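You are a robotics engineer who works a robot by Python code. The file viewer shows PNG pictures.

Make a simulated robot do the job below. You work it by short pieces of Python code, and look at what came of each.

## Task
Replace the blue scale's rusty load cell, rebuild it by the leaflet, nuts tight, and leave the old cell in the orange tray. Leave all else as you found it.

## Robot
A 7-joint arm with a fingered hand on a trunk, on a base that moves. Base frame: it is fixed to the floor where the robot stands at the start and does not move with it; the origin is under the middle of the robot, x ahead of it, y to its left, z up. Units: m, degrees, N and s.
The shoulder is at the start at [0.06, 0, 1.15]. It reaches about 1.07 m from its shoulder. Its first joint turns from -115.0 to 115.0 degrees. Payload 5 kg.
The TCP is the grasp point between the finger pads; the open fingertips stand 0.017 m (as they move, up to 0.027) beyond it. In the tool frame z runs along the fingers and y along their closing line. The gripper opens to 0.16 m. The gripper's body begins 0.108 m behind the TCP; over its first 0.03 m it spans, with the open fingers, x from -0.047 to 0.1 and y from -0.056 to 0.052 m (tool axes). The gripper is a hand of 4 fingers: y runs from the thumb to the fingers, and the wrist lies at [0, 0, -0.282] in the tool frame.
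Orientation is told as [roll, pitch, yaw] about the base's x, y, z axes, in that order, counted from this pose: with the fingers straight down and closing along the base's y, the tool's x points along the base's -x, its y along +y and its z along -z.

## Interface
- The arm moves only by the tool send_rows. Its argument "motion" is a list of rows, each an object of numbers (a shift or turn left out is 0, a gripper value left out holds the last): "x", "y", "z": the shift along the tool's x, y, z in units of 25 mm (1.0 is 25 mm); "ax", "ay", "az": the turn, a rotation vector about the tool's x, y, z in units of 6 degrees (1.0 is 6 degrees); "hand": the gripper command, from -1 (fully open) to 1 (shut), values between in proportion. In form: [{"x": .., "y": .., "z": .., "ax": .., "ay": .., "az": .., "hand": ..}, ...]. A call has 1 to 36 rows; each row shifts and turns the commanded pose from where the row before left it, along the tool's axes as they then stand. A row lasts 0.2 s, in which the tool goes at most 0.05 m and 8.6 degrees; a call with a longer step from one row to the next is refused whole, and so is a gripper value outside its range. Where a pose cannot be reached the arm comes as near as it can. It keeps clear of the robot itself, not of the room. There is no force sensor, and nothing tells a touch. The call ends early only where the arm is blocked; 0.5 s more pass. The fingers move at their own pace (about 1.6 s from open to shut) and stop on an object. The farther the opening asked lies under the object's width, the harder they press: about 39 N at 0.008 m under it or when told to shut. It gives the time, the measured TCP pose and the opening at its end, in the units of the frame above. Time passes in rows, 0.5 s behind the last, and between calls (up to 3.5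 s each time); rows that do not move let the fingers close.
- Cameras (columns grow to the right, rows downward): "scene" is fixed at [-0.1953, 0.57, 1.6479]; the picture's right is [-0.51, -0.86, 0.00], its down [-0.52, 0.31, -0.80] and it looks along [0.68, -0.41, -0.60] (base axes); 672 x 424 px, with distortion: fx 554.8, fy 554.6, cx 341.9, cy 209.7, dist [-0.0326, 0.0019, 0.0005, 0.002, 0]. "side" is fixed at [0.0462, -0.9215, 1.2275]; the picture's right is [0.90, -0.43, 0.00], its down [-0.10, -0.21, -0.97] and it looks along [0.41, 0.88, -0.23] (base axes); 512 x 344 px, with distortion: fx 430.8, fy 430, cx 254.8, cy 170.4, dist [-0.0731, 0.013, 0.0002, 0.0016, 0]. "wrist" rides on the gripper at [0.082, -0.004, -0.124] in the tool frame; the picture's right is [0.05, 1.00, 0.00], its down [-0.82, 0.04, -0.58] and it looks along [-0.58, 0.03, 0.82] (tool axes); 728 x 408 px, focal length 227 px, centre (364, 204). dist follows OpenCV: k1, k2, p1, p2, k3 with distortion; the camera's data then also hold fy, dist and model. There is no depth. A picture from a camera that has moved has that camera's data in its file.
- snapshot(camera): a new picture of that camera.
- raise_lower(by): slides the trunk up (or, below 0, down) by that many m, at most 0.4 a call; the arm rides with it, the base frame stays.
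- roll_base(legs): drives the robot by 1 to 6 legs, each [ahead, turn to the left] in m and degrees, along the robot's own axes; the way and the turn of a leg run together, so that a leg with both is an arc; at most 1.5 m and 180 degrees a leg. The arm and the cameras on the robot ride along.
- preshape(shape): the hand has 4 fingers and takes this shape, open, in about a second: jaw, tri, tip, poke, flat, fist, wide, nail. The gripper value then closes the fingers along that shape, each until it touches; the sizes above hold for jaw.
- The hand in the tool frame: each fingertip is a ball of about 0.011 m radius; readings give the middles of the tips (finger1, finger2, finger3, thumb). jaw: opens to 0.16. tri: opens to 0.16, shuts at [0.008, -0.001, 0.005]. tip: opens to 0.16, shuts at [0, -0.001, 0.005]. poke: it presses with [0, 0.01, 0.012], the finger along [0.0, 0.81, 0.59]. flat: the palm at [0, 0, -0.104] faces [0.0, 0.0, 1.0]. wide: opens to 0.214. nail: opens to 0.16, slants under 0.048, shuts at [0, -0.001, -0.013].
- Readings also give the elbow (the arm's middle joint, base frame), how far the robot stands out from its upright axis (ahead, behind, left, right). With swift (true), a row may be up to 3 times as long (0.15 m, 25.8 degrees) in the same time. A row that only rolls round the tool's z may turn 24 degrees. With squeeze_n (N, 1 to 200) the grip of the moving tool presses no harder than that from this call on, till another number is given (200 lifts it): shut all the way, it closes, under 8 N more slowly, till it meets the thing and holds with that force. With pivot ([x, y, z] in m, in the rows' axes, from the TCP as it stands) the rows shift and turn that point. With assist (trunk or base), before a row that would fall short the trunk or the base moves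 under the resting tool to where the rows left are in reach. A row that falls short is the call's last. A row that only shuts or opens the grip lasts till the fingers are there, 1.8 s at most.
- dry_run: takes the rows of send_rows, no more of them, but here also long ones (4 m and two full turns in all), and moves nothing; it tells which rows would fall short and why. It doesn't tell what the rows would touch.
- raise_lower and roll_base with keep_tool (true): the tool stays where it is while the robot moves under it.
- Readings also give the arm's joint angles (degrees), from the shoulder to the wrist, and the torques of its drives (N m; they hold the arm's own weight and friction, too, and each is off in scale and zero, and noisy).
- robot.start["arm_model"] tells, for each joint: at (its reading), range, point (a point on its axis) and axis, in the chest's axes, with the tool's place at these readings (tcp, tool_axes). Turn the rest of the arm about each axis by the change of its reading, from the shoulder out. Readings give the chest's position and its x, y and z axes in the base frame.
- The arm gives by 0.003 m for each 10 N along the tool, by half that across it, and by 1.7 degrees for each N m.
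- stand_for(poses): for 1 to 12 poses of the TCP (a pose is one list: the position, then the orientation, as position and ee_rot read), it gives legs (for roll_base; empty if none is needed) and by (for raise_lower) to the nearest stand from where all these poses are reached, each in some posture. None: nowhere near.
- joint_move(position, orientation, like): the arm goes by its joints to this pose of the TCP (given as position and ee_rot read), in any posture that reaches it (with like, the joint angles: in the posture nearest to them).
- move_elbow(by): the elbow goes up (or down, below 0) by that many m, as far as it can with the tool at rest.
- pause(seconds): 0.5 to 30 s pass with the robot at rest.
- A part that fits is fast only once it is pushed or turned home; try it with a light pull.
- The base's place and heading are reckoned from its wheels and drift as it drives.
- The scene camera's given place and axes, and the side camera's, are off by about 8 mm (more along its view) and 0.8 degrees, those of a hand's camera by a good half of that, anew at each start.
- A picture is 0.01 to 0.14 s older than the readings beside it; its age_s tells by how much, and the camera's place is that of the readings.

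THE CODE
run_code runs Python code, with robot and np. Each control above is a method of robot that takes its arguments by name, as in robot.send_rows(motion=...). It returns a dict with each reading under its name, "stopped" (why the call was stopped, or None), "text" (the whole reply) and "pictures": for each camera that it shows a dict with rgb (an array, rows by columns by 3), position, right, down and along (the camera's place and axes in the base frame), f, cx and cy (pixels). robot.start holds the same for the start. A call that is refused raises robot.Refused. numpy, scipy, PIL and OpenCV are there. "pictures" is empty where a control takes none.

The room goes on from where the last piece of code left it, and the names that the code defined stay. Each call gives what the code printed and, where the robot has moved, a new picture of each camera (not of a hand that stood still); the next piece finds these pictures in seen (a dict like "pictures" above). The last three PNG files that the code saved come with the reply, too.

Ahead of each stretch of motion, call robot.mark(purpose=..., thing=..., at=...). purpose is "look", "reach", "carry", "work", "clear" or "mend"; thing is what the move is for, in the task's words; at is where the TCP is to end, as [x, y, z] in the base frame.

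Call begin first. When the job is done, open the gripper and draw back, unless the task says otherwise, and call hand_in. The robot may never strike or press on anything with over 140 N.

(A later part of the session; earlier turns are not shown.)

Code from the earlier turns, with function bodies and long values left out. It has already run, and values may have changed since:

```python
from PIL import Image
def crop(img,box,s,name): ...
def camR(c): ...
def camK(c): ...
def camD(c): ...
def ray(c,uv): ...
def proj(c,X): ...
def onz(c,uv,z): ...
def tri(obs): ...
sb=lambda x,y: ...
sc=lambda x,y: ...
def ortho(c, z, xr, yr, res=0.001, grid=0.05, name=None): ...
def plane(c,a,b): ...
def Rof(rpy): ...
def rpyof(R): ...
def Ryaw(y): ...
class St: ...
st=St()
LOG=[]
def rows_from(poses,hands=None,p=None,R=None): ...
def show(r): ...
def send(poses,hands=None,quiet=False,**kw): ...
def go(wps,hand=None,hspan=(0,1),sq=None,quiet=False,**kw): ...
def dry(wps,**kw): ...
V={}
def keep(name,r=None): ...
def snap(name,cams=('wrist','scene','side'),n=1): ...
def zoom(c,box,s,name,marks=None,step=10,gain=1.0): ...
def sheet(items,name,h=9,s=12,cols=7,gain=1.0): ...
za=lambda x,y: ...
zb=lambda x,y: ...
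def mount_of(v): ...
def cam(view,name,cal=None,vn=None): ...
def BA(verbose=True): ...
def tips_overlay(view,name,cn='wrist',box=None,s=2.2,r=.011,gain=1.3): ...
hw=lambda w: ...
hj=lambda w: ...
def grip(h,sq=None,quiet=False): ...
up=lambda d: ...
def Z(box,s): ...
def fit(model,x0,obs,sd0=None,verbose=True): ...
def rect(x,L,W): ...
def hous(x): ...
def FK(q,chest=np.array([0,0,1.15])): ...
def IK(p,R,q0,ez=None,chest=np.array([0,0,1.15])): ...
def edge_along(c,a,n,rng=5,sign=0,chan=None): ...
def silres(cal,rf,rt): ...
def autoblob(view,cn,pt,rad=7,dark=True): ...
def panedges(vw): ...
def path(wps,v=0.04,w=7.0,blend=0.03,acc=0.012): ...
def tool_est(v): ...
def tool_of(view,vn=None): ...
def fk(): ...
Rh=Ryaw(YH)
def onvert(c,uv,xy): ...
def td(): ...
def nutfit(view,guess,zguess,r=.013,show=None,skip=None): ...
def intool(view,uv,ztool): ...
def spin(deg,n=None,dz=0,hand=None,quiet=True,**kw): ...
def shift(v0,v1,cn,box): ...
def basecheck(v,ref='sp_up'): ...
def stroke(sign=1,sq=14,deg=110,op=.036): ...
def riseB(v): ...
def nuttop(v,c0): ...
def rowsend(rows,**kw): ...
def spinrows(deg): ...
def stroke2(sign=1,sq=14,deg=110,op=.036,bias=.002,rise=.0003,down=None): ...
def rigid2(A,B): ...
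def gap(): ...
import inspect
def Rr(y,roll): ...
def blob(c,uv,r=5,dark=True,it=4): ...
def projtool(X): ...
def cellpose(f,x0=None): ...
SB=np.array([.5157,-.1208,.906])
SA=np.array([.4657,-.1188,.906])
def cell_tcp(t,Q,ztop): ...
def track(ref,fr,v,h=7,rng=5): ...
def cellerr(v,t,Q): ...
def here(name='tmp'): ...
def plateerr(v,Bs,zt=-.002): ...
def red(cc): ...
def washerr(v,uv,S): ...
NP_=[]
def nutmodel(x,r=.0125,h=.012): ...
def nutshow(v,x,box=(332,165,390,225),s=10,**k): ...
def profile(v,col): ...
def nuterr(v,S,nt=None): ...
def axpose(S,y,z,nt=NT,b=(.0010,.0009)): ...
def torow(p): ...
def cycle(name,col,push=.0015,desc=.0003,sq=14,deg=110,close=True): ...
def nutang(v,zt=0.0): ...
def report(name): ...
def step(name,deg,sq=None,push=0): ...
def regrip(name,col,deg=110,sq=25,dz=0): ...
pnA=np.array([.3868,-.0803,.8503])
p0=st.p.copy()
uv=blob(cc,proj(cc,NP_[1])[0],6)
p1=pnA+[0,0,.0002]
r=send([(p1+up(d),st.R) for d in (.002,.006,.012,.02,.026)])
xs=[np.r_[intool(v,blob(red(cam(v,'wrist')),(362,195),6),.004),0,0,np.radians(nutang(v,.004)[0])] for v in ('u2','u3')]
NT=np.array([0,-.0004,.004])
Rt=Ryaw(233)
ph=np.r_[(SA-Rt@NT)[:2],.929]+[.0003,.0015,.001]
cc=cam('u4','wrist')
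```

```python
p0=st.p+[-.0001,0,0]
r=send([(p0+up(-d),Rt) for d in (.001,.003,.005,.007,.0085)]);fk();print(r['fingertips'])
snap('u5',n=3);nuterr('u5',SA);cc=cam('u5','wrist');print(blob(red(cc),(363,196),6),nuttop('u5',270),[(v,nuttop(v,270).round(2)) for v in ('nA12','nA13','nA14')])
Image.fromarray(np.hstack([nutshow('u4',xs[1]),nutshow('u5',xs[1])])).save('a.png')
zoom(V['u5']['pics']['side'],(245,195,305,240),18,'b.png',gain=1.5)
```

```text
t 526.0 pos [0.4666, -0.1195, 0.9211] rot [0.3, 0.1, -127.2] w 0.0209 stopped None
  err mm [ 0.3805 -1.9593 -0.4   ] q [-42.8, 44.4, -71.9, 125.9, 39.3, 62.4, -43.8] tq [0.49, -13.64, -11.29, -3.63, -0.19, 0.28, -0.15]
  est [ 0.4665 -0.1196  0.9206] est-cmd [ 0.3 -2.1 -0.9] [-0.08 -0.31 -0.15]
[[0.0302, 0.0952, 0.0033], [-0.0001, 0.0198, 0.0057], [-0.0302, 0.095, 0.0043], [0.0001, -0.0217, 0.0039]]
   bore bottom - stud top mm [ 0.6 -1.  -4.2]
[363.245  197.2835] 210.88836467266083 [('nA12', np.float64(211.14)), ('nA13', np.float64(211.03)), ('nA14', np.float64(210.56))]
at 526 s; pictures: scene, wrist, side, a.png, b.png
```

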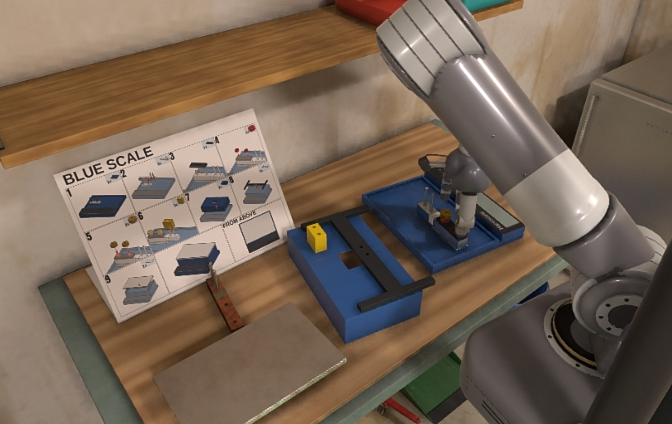

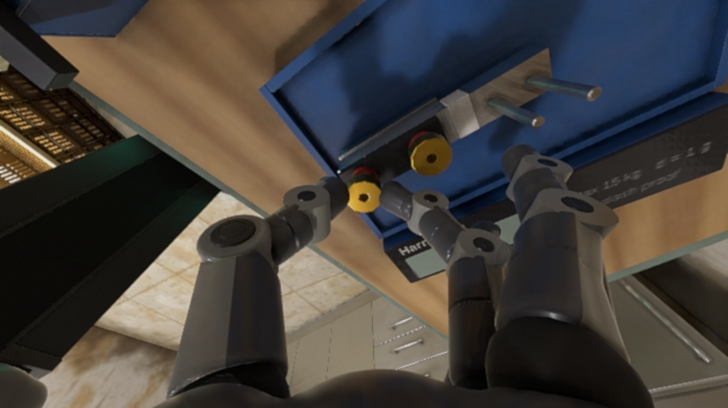

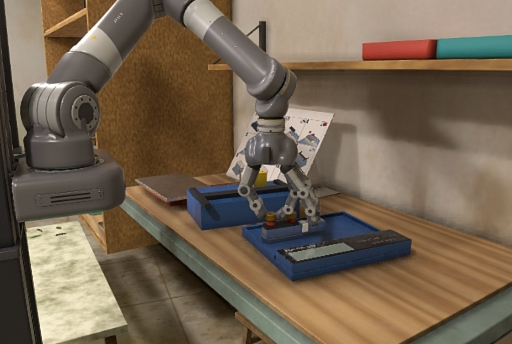

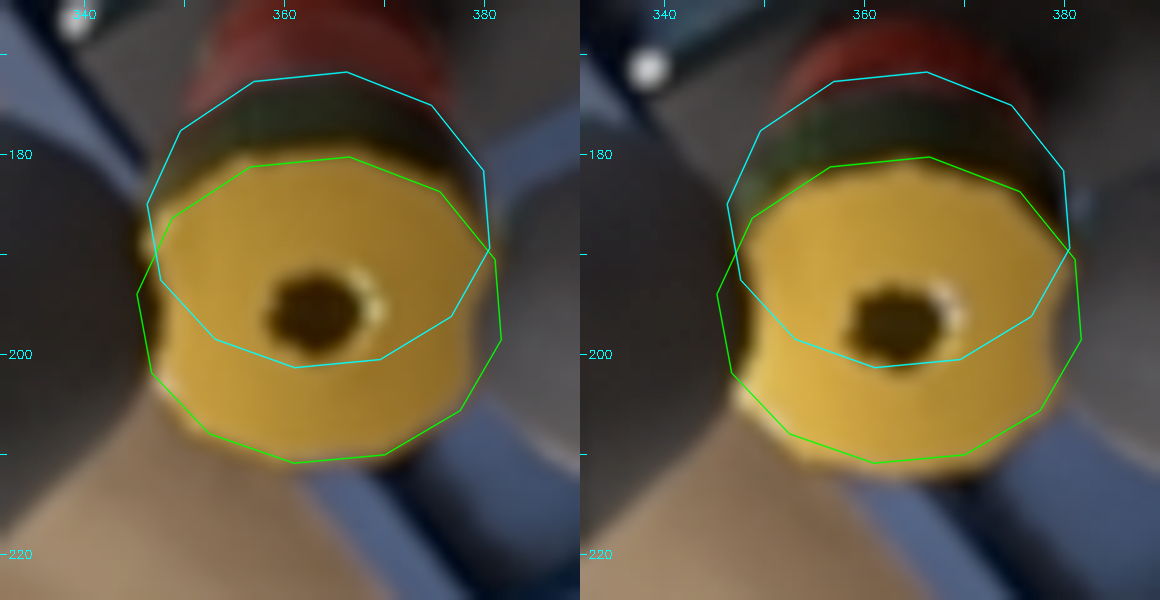

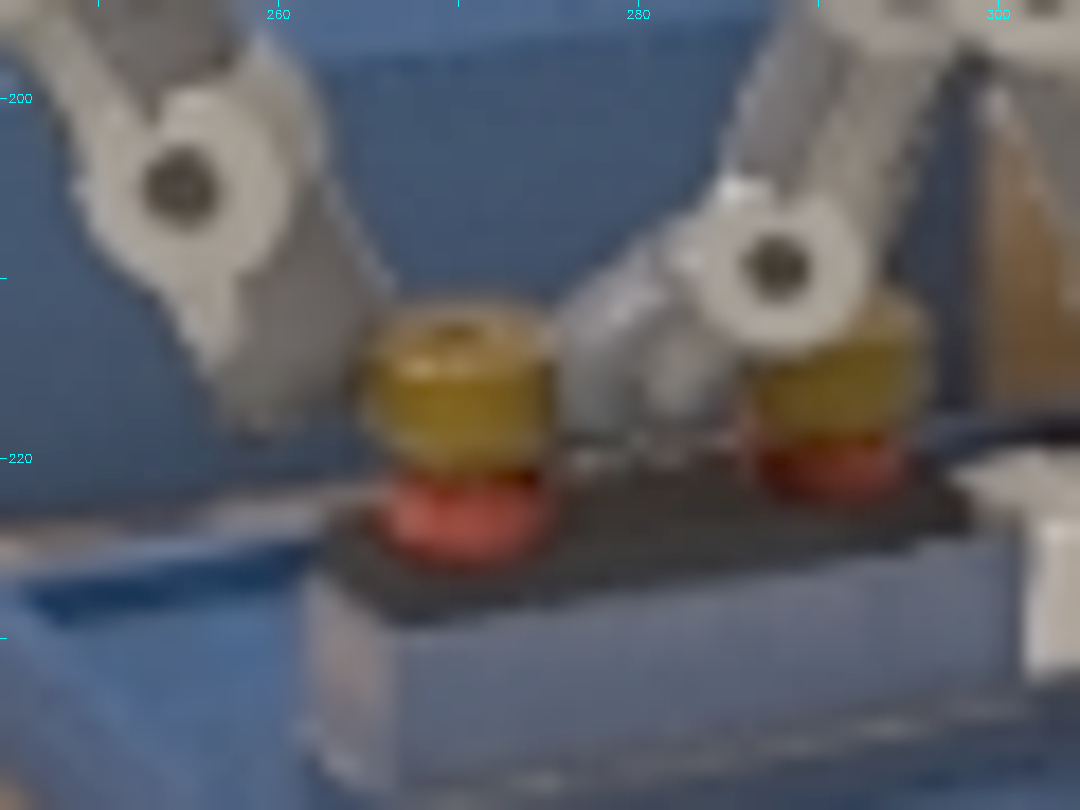

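```python
robot.mark(purpose='work',thing='second brass nut (screw on)',at=[.466,-.119,.911])
cA=np.r_[SA[:2]+[.0006,.0005],.9188]
r=rowsend([torow(cA)]+spinrows(-110),squeeze_n=14);print(gap(),r['joint torques']);fk()
snap('uA0',n=2);report('uA0')
cA[2]=.9155
rowsend([dict(hand=hj(.036)),torow(cA)]+spinrows(110)+[dict(hand=1.0)]);snap('uA1',n=3);print(nuttop('uA1',270));report('uA1')
for i in (2,3): cycle('uA%d'%i,270)
Image.fromarray(np.hstack([zoom(cam(v,'wrist'),(290,130,460,250),4,None,gain=1.4) for v in ('uA0','uA3')])).save('a.png')
Image.fromarray(np.vstack([zoom(V[v]['pics']['side'],(250,200,305,228),18,None,gain=1.5) for v in ('uA1','uA3')])).save('b.png')
```

```text
0.018 [1.07, -14.7, -15.61, -2.09, -0.03, -0.06, -0.12]
  est [ 0.4665 -0.1193  0.9191] est-cmd [ 0.2 -1.   0.3] [-0.3  -0.18 -0.17]
uA0 yaw cmd 123.0 lag -0.19 tq7 -0.12 gap 0.0180 phase (28.1, 4.8, 0.39) hole [363.9 197.6] e [ 0.  -0.8  0.4] base [array([ 0.02, -0.06]), array([0.07, 0.05])]
211.00109190284275
uA1 yaw cmd 233.0 lag -0.08 tq7 -0.12 gap 0.0203 phase (16.4, 6.5, 0.13) hole [362.7 200.8] e [-0.2 -1.8 -1.3] base [array([0.08, 0.12]), array([0.  , 0.01])]
uA2 end: gap 0.0197 yaw 122.5 tq7 -0.06 e [-1.  -0.7 -0.4] | top row 211.17 hole [364.  200.6] gap 0.0197 z 0.9152 base [0.05 0.08]
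uA3 end: gap 0.0197 yaw 123.1 tq7 -0.13 e [ 0.8 -0.8  0.7] | top row 211.28 hole [364.6 199.3] gap 0.0203 z 0.9149 base [0.1  0.14]
at 544 s; pictures: scene, wrist, side, a.png, b.png
```

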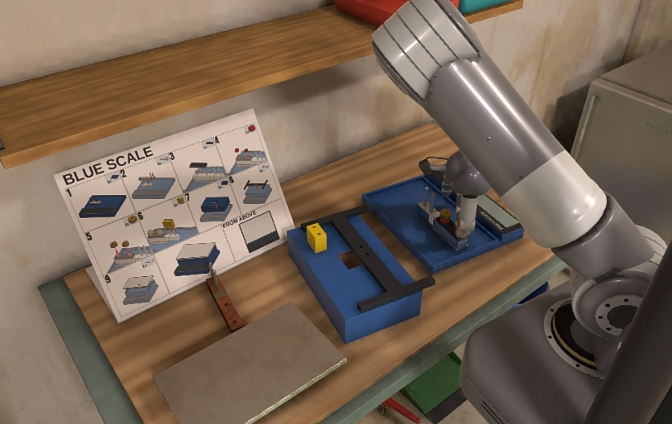

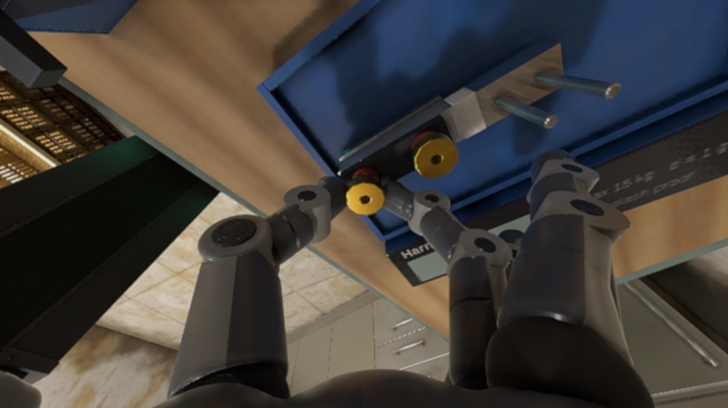

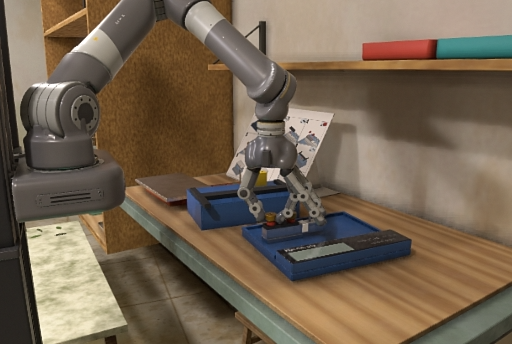

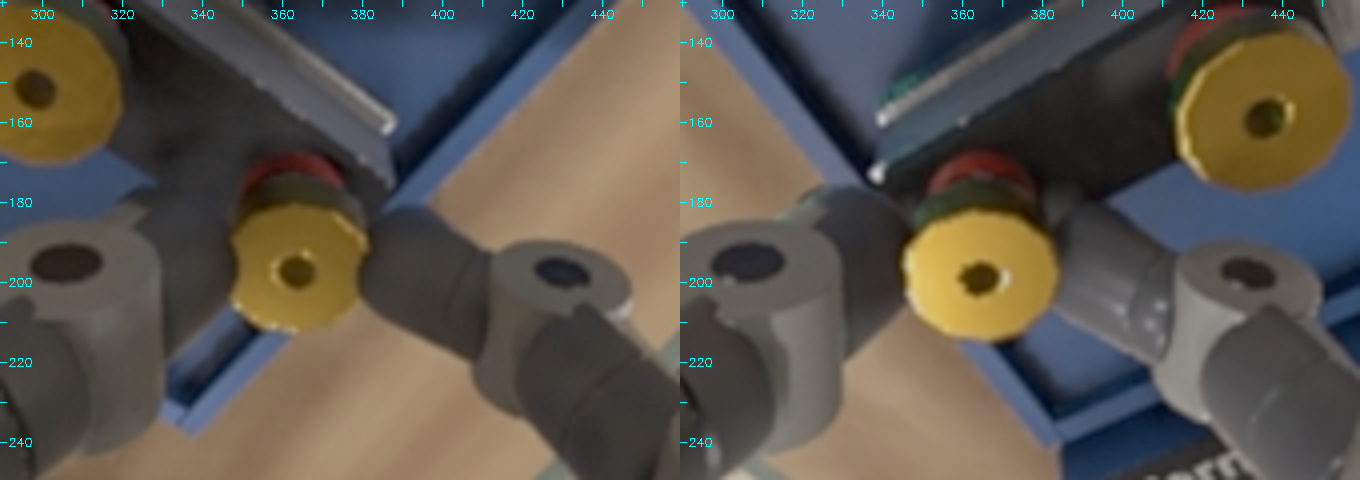

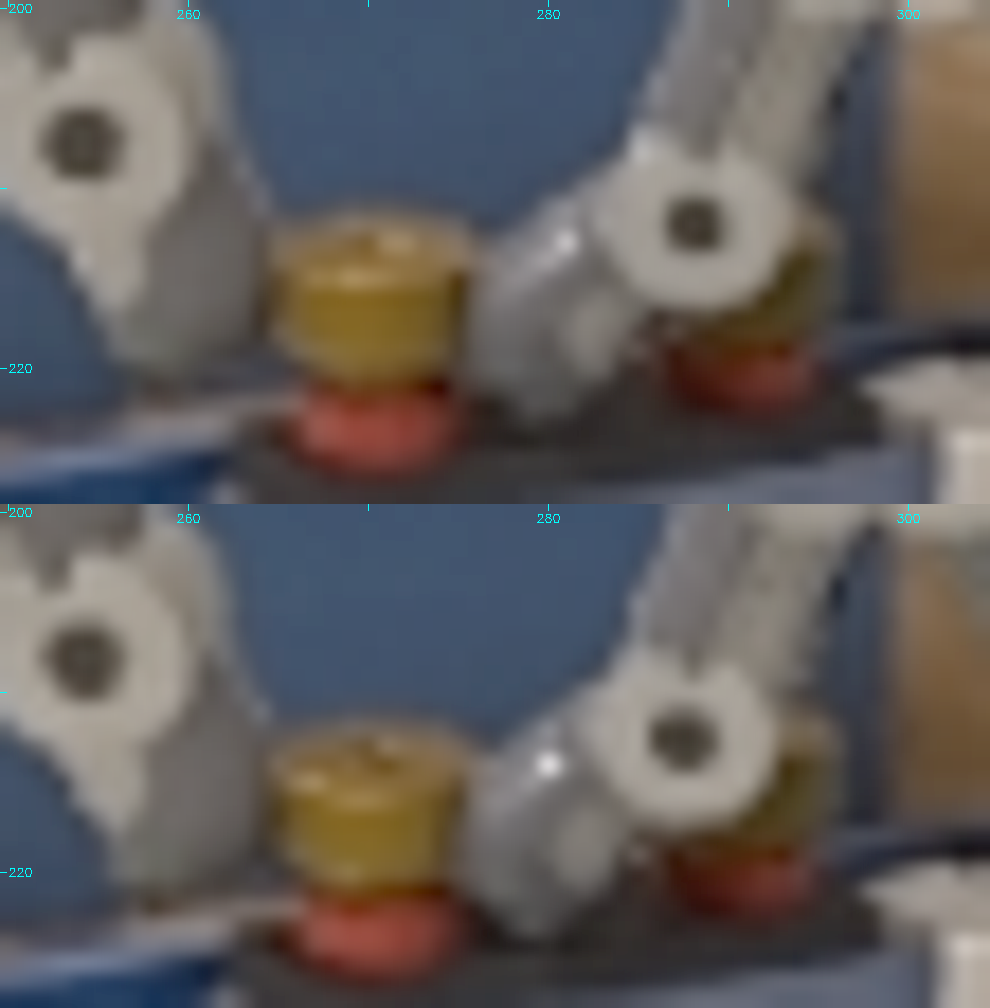

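```python
for i in range(4,13):
    cycle('uA%d'%i,270,push=.0003,desc=.0003)
    if LOG[-2]['joint torques'][6]>.15: print('torque');break
print([(v,nutang(v)[1]) for v in ['uA%d'%k for k in range(1,i+1)]])
print([(v,nuttop(v,270).round(2)) for v in ['m4']+['nA%d'%k for k in range(2,14)]])
```

```text
uA4 end: gap 0.0200 yaw 122.5 tq7 -0.06 e [ 0.6 -0.8 -1.3] | top row 211.42 hole [363.  200.2] gap 0.0225 z 0.9146 base [0.05 0.03]
uA5 end: gap 0.0209 yaw 122.7 tq7 -0.01 e [-0.4 -0.6 -0.9] | top row 211.47 hole [364.  200.5] gap 0.0195 z 0.9143 base [0.09 0.06]
uA6 end: gap 0.0195 yaw 122.5 tq7 -0.1 e [-0.5 -0.7 -0.8] | top row 211.62 hole [364.5 201. ] gap 0.0208 z 0.914 base [0.11 0.08]
uA7 end: gap 0.0192 yaw 122.7 tq7 -0.14 e [-0.4 -0.9 -0.9] | top row 211.75 hole [362.7 200.3] gap 0.0204 z 0.9137 base [0.09 0.09]
uA8 end: gap 0.0204 yaw 122.7 tq7 -0.09 e [-0.6 -1.5 -0.2] | top row 211.87 hole [363.3 200.7] gap 0.0182 z 0.9134 base [0.04 0.05]
uA9 end: gap 0.0182 yaw 122.5 tq7 -0.09 e [-0.5 -0.8 -2.1] | top row 212.02 hole [363.4 199.9] gap 0.0214 z 0.9131 base [0.12 0.11]
uA10 end: gap 0.0214 yaw 122.4 tq7 -0.09 e [-0.4  0.1 -1.3] | top row 212.10 hole [363.8 200.9] gap 0.0196 z 0.9128 base [0.18 0.19]
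uA11 end: gap 0.0196 yaw 122.6 tq7 -0.07 e [ 0.5 -0.4 -0.7] | top row 212.24 hole [363.5 201.1] gap 0.0200 z 0.9125 base [0.18 0.14]
uA12 end: gap 0.0174 yaw 123.0 tq7 -0.07 e [ 0.3 -0.8 -0.9] | top row 212.31 hole [363.5 200.3] gap 0.0209 z 0.9122 base [0.13 0.11]
[('uA1', 6.5), ('uA2', 21.0), ('uA3', 0.7), ('uA4', 19.8), ('uA5', 26.0), ('uA6', 8.1), ('uA7', 2.7), ('uA8', 12.3), ('uA9', 22.5), ('uA10', 5.2), ('uA11', 17.6), ('uA12', 2.1)]
[('m4', np.float64(212.42)), ('nA2', np.float64(212.3)), ('nA3', np.float64(212.24)), ('nA4', np.float64(212.1)), ('nA5', np.float64(211.98)), ('nA6', np.float64(211.82)), ('nA7', np.float64(211.63)), ('nA8', np.float64(211.59)), ('nA9', np.float64(211.44)), ('nA10', np.float64(211.37)), ('nA11', np.float64(211.26)), ('nA12', np.float64(211.14)), ('nA13', np.float64(211.03))]
at 598 s; pictures: scene, wrist, side
```

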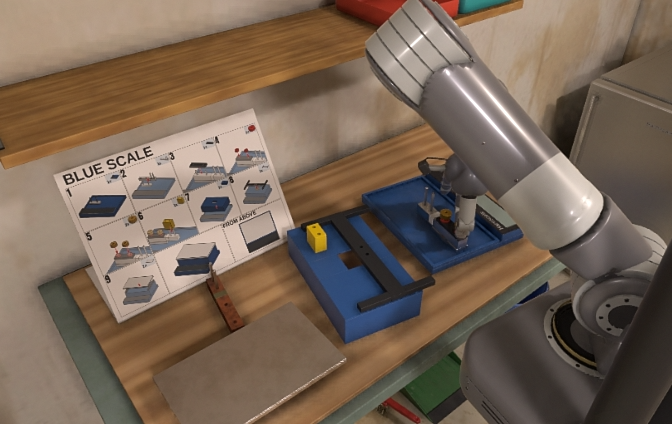

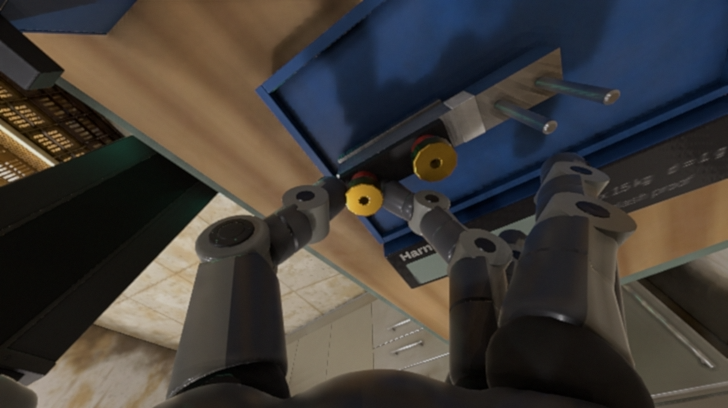

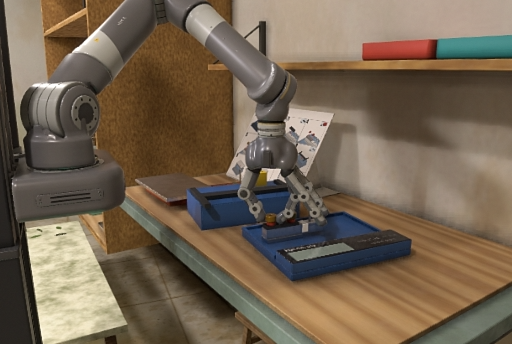

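```python
n=13;stop=False
for s_ in range(2):
    for h in range(2):
        a=step('uA%d'%n,55,sq=20,push=.0003 if h==0 else 0);n+=1
        if a[0]>.08 or a[1]>.35: stop=True;break
    if stop: break
    regrip('uA%d'%n,270,sq=20);n+=1
print(n,stop)
```

```text
uA13 yaw cmd 178.0 lag -0.49 tq7 -0.01 gap 0.0197 phase (27.3, 0.2, 0.13) hole [363.6 200.6] e [ 0.7 -1.3  0.2] base [array([ 0.05, -0.08]), array([0.01, 0.01])]
uA14 yaw cmd 123.0 lag -0.22 tq7 -0.09 gap 0.0195 phase (27.3, 5.5, 0.2) hole [363.9 200. ] e [-0.2 -0.9  0.3] base [array([ 0.  , -0.04]), array([0.07, 0.09])]
top row 212.45
uA15 yaw cmd 233.0 lag -0.18 tq7 -0.09 gap 0.0195 phase (14.7, 8.1, 0.1) hole [364.  200.4] e [-0.7 -1.5 -0.6] base [array([0.18, 0.14]), array([ 0.01, -0.02])]
uA16 yaw cmd 178.0 lag -0.66 tq7 -0.04 gap 0.0195 phase (14.5, 12.9, 0.11) hole [364.  200.8] e [-0.1 -0.7  0.1] base [array([ 0.05, -0.07]), array([0.01, 0.02])]
uA17 yaw cmd 123.0 lag 0.10 tq7 -0.01 gap 0.0195 phase (11.6, 21.5, 0.1) hole [364.1 200.8] e [ 0.4 -0.8 -0.8] base [array([ 0.01, -0.05]), array([0.11, 0.09])]
top row 212.52
uA18 yaw cmd 233.0 lag 0.03 tq7 -0.14 gap 0.0198 phase (29.0, 24.1, 0.15) hole [364.8 199.4] e [-1.2 -2.  -0.6] base [array([0.17, 0.12]), array([ 0.02, -0.02])]
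19 False
at 612 s; pictures: scene, wrist, side
```

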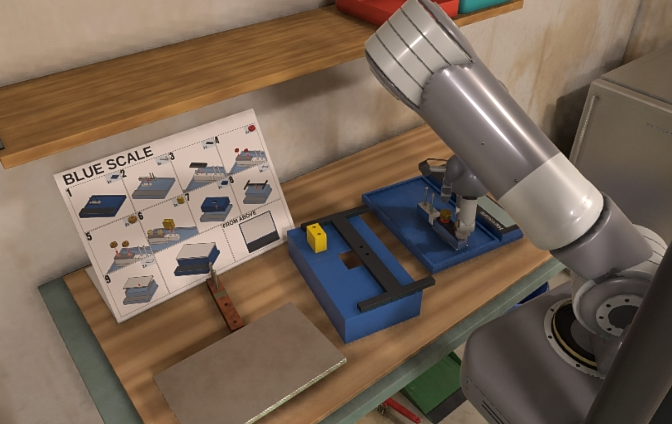

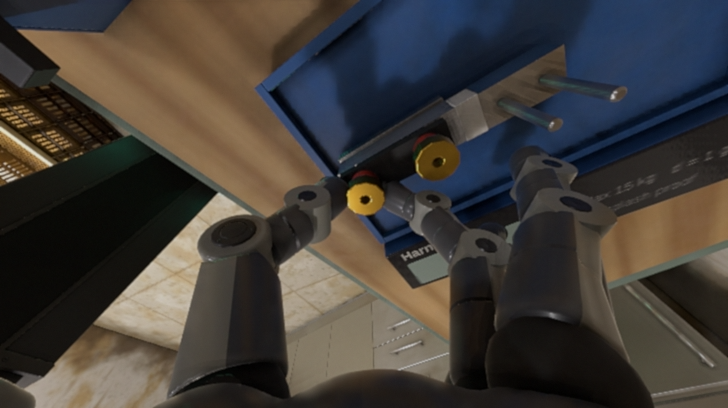

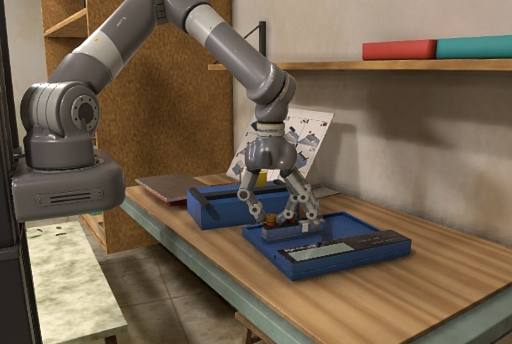

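```python
prev=nutang('uA18')[1];tq=0
for i in range(19,27):
    d_=20 if tq<.2 else (12 if tq<.42 else 7)
    if (rpyof(st.R)[2]%360)-d_<123: break
    a=step('uA%d'%i,d_,sq=38,push=.0012 if i in (19,20) else 0);tq=a[0]
    ph=nutang('uA%d'%i)[1];d=(prev-ph+5)%30-5;prev=ph;print('    nut turned',round(d,1),'of',d_)
    if tq>.6 or a[1]>.45 or gap()<.0165: break
Image.fromarray(np.hstack([zoom(cam(v,'wrist'),(325,165,400,230),6,None,gain=1.0) for v in ('uA18','uA%d'%i)])).save('a.png')
```

```text
code125:7: RuntimeWarning: invalid value encountered in scalar divide
  P=projtool(c0+np.c_[rr*np.cos(t),rr*np.sin(t),0*rr]);pr=map_coordinates(g,[P[:,1],P[:,0]],order=3);d=-gaussian_filter1d(pr,3,order=1);i=d.argmax();lo,hi=max(i-8,0),i+9;w=np.clip(d[lo:hi]-.5*d[i],0,None);out.append(rr[lo:hi]@w/w.sum())
Traceback (most recent call last):
  File "code139", line 5, in <module>
    a=step('uA%d'%i,d_,sq=38,push=.0012 if i in (19,20) else 0);tq=a[0]
  File "code127", line 7, in step
    rowsend(([dict(z=push/.025)] if push else [])+spinrows(-deg),**({} if sq is None else dict(squeeze_n=sq)));snap(name,n=3);return report(name)
                                                                                                                                     ~~~~~~^^^^^^
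  File "code127", line 4, in report
    print(name,'yaw cmd %.1f'%(rpyof(st.R)[2]%360),'lag %.2f'%np.degrees(Rot.from_matrix(R@st.R.T).as_rotvec()[2]),'tq7',r['joint torques'][6],'gap %.4f'%gap(),'phase',nutang(name),'hole',blob(red(cam(name,'wrist')),(362.5,199.5),6).round(1),'e',((p-st.p)*1000).round(1),'base',sh)
                                                                                                                                                                        ~~~~~~^^^^^^
  File "code125", line 10, in nutang
    k=np.linalg.lstsq(A*w[:,None],out*w,rcond=None)[0];w=1/np.sqrt(1+((A@k-out)/.0002)**2)
      ~~~~~~~~~~~~~~~^^^^^^^^^^^^^^^^^^^^^^^^^^^^^^
numpy.linalg.LinAlgError: SVD did not converge in Linear Least Squares
at 613 s; pictures: scene, wrist, side
```

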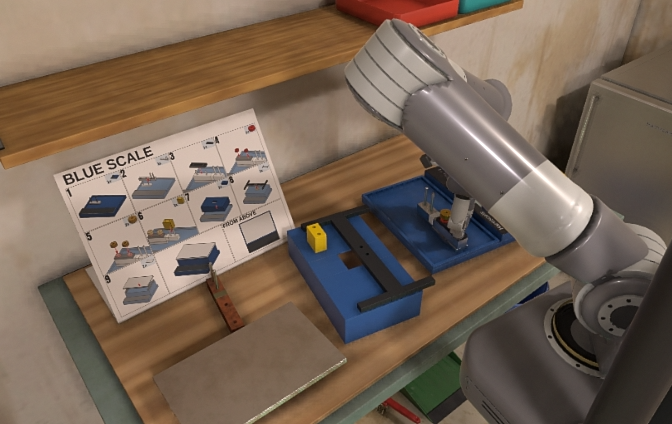

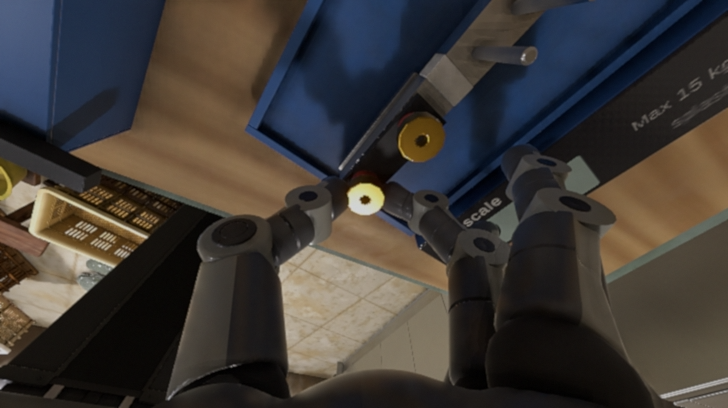

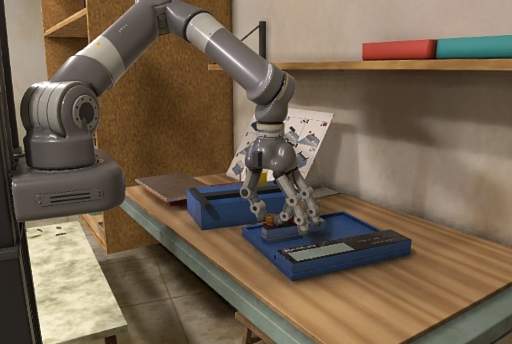

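```python
src=inspect.getsource(nutang).replace("g=im[...,0]-im[...,2]*.8","g=im[...,0]-im[...,2]*(.8 if im[203:208,355:372,2].mean()<100 else 0)").replace("w/w.sum())","w/(w.sum()+1e-12))")
exec(src)
a=report('uA19');tq=a[0];prev=nutang('uA19')[1]
for i in range(20,28):
    if tq>.6 or a[1]>.45 or gap()<.0165: break
    d_=20 if tq<.2 else (12 if tq<.42 else 7)
    if (rpyof(st.R)[2]%360)-d_<123: break
    a=step('uA%d'%i,d_,sq=38,push=.0012 if i==20 else 0);tq=a[0];lastv='uA%d'%i
    ph=nutang('uA%d'%i)[1];d=(prev-ph+5)%30-5;prev=ph;print('    nut turned',round(d,1),'of',d_)
Image.fromarray(np.hstack([zoom(cam(v,'wrist'),(325,165,400,230),6,None,gain=1.0) for v in ('uA18',lastv)])).save('a.png')
```

```text
uA19 yaw cmd 213.0 lag 0.17 tq7 -0.07 gap 0.0175 phase (12.0, 21.1, 0.14) hole [364.7 199.5] e [-2.1 -1.9  0.1] base [array([ 0.09, -0.01]), array([ 0.02, -0.  ])]
uA20 yaw cmd 193.0 lag 0.41 tq7 0.15 gap 0.0175 phase (7.0, 6.4, 0.17) hole [364.4 201.3] e [-0.9 -1.1  0.4] base [array([0.11, 0.02]), array([0.02, 0.  ])]
    nut turned 14.7 of 20
uA21 yaw cmd 173.0 lag 0.38 tq7 0.23 gap 0.0175 phase (28.9, 24.5, 0.08) hole [364.2 201.8] e [-1.  -0.5  0.2] base [array([ 0.05, -0.07]), array([0.04, 0.03])]
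    nut turned 11.9 of 20
uA22 yaw cmd 161.0 lag 0.91 tq7 0.33 gap 0.0175 phase (30.0, 11.9, 0.09) hole [364.6 201.8] e [-0.3 -0.9 -0.1] base [array([ 0.04, -0.08]), array([0.03, 0.  ])]
    nut turned 12.6 of 12
uA23 yaw cmd 149.0 lag 0.70 tq7 0.51 gap 0.0175 phase (29.6, 0.1, 0.13) hole [364.7 202.1] e [-0.1 -1.1 -0.3] base [array([ 0.03, -0.05]), array([0.05, 0.02])]
    nut turned 11.8 of 12
uA24 yaw cmd 142.0 lag 0.71 tq7 0.59 gap 0.0175 phase (26.2, 26.6, 0.14) hole [364.6 202.1] e [-0.2 -1.1 -0. ] base [array([ 0.03, -0.06]), array([0.04, 0.05])]
    nut turned 3.5 of 7
uA25 yaw cmd 135.0 lag 0.83 tq7 0.62 gap 0.0180 phase (27.8, 18.1, 0.23) hole [364.9 201.7] e [-0.1 -1.   0.3] base [array([ 0.01, -0.05]), array([0.05, 0.04])]
    nut turned 8.5 of 7
at 617 s; pictures: scene, wrist, side, a.png
```

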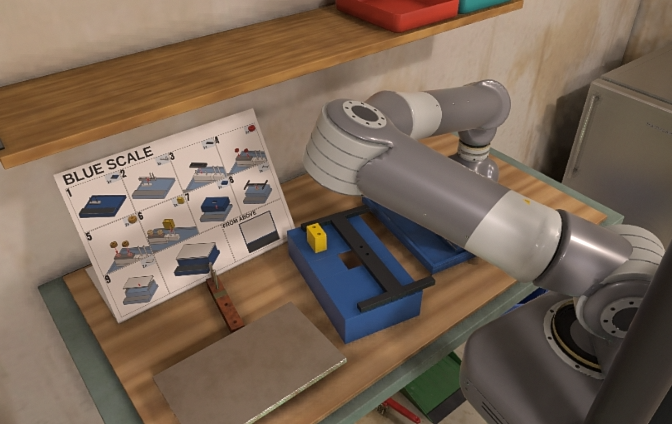

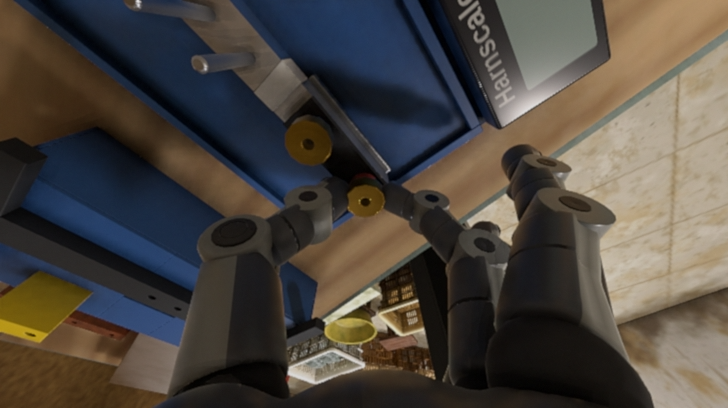

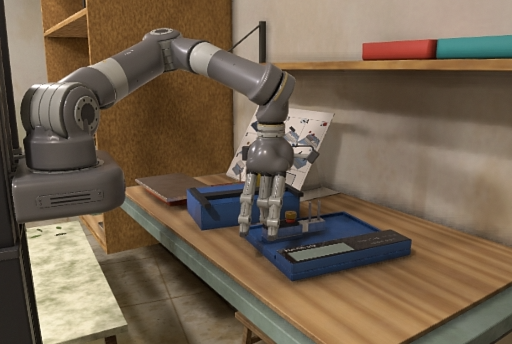

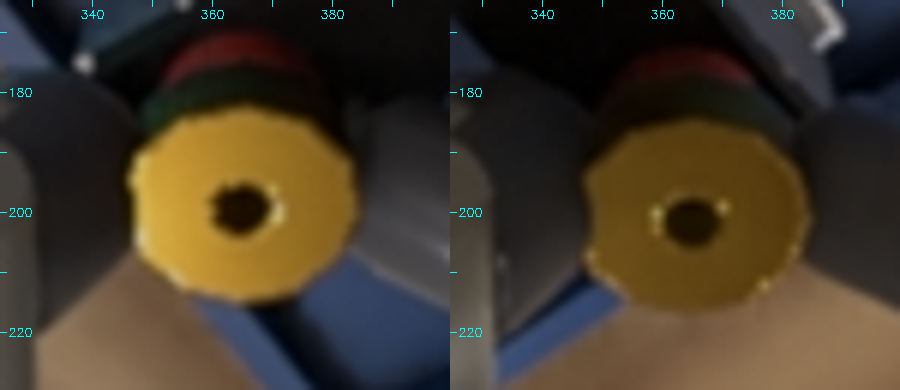

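```python
a=step('uA26',8,sq=39)
Image.fromarray(np.hstack([zoom(cam(v,'wrist'),(325,165,400,230),6,None,gain=1.3) for v in ('uA25','uA26')])).save('a.png')
print(V['sp_grip']['pc'],tool_of('sp_grip')[0],V['sp_grip']['tips'],V['sp_up']['tips'],V['sp_p']['pc'],tool_of('sp_p')[0],tool_of('sp_p2')[0])
Image.fromarray(np.hstack([zoom(cam(v,'wrist'),(310,140,420,260),4,None,gain=1.2) for v in ('sp_grip','sp_up','sp_p2')])).save('b.png')
```

```text
uA26 yaw cmd 127.0 lag 0.23 tq7 0.04 gap 0.0166 phase (18.5, 18.7, 0.14) hole [365.1 196. ] e [-3.6  3.4 -1. ] base [array([ 0.01, -0.02]), array([0.11, 0.08])]
[ 0.5781 -0.1272  0.9215] [ 0.5773 -0.1284  0.9197] [[ 0.0296  0.1101 -0.0031]
 [-0.0002  0.0182  0.0066]
 [-0.0295  0.1125 -0.005 ]
 [ 0.0003 -0.025   0.0035]] [[ 0.0301  0.1062 -0.0004]
 [-0.0002  0.0182  0.0066]
 [-0.0293  0.0946  0.0051]
 [ 0.0003 -0.025   0.0035]] [0.575  0.166  0.9372] [0.5744 0.165  0.9348] [0.5747 0.1652 0.9366]
at 617 s; pictures: scene, wrist, side, a.png, b.png
```

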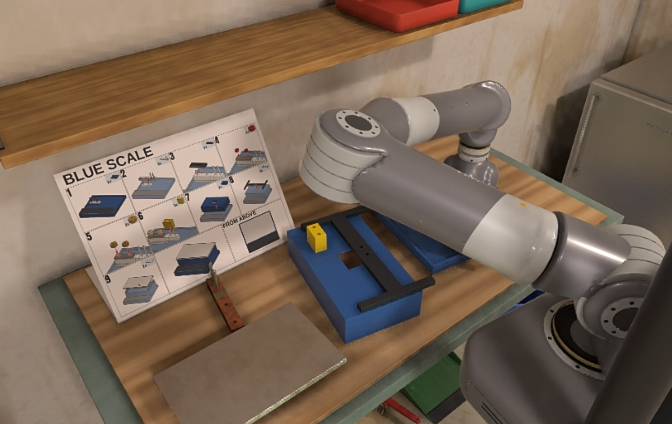

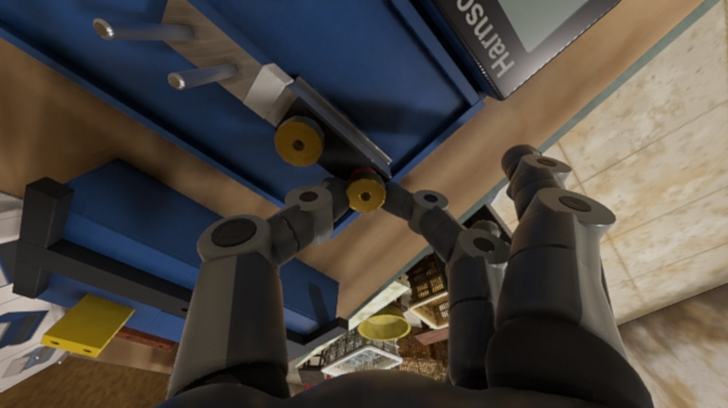

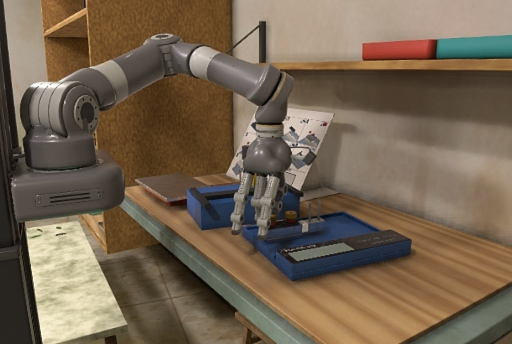

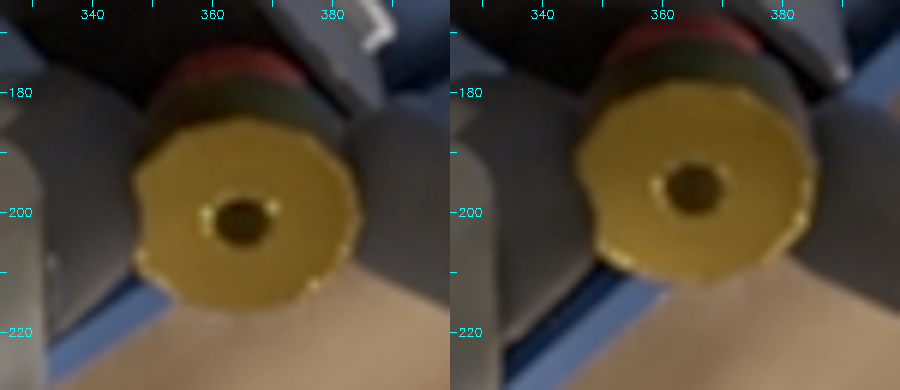

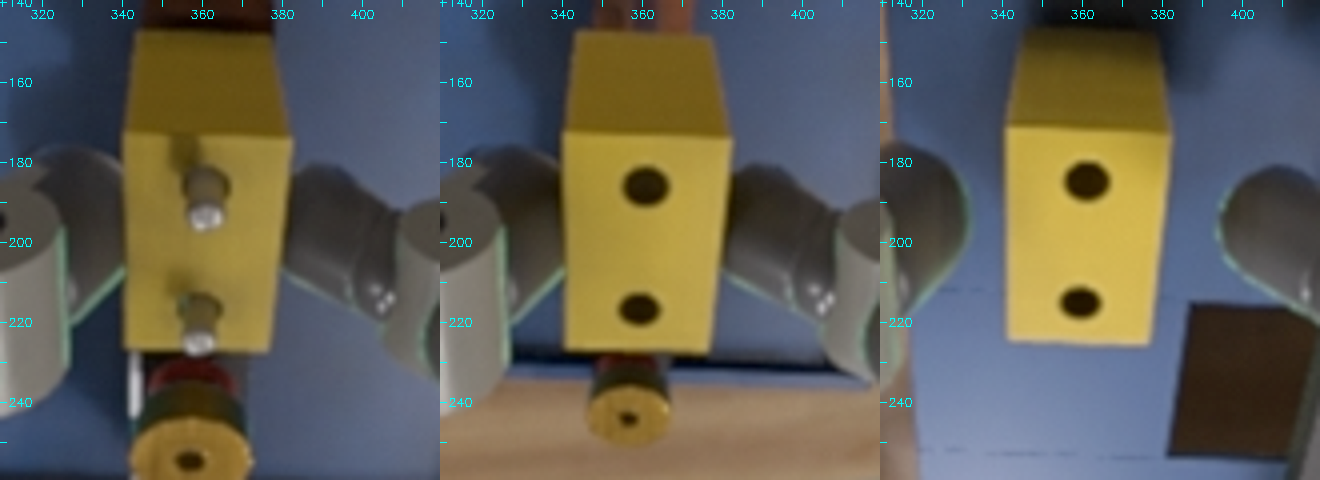

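```python
grip(hj(.036),14,quiet=True)
ps_=np.array([.5750,.1662,.9365])
robot.mark(purpose='reach',thing='yellow spacer',at=ps_.tolist())
p0=st.p.copy()
go([(p0+up(.045),st.R,.02),((.49,-.06,.985),Ryaw(140)),(ps_+[-.005,-.02,.055],Rh),(ps_+up(.025),Rh,.02),(ps_,Rh,.008)],v=.04,hand=hj(.042),hspan=(.3,.6));fk();print(st.last['fingertips'])
snap('v0',n=3);cc=cam('v0','wrist');HS=[blob(red(cc),uv,7) for uv in ((361.5,186),(359.5,216))];print(HS,[blob(red(cam('sp_up','wrist')),uv,7) for uv in ((361,186),(359.5,217))])
for zt in (-.001,-.0025,-.004): a,b=intool('v0',HS[0],zt),intool('v0',HS[1],zt);print('  ',zt,a,b,np.linalg.norm(a-b).round(4))
print('nut rows',nuttop('v0',270),nuttop('v0',290));basecheck('v0','w7')
zoom(cc,(300,130,430,260),6,'a.png',gain=1.2,marks=HS)
Image.fromarray(np.vstack([zoom(V[v]['pics']['side'],(255,195,330,242),14,None,gain=1.4) for v in ('sp_p2','v0')])).save('b.png')
it=[]
PN=[np.array([.5663,-.1228,.9325]),np.array([.5903,-.1238,.9325])]
for v in ('t5','t6','q3','q4','q5','tB14','tB16','tB20','u4','uA26'):
    c_=cam(v,'wrist')
    for uv in proj(c_,PN): it.append((v,c_,uv))
sheet(it,'c.png',cols=8,h=11,s=8,gain=1.3)
```

```text
t 622.9 pos [0.5754, 0.1656, 0.9351] rot [-0.1, 0.0, 176.0] w 0.0407 stopped None
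  err mm [ 0.4 -0.6 -1.4] q [-70.1, 69.8, -83.3, 103.6, 43.2, 94.8, 35.0] tq [0.42, -19.08, -19.58, -2.2, 0.01, -0.41, -0.09]
  est [0.5755 0.1658 0.9355] est-cmd [ 0.5 -0.4 -1. ] [ 0.11 -0.04 -0.  ]
[[0.0298, 0.1227, -0.013], [-0.0002, 0.0309, 0.0066], [-0.0301, 0.1249, -0.0154], [-0.0004, -0.0342, 0.0041]]
[array([360.7114, 184.6289]), array([359.2464, 215.0706])] [array([360.9541, 186.1939]), array([359.3823, 216.8991])]
   -0.001 [ 0.0118 -0.0028 -0.001 ] [-0.0124 -0.0027 -0.001 ] 0.0243
   -0.0025 [ 0.0127 -0.0029 -0.0025] [-0.0113 -0.0028 -0.0025] 0.024
   -0.004 [ 0.0136 -0.0029 -0.004 ] [-0.0101 -0.0028 -0.004 ] 0.0237
nut rows 212.5997190475464 210.05392150208354
  base shift px side (array([ 0.01, -0.02]), 0.986) (array([0.26, 0.17]), 0.986) scene (array([1.06, 2.25]), 0.369)
at 623 s; pictures: scene, wrist, side, a.png, b.png, c.png
```

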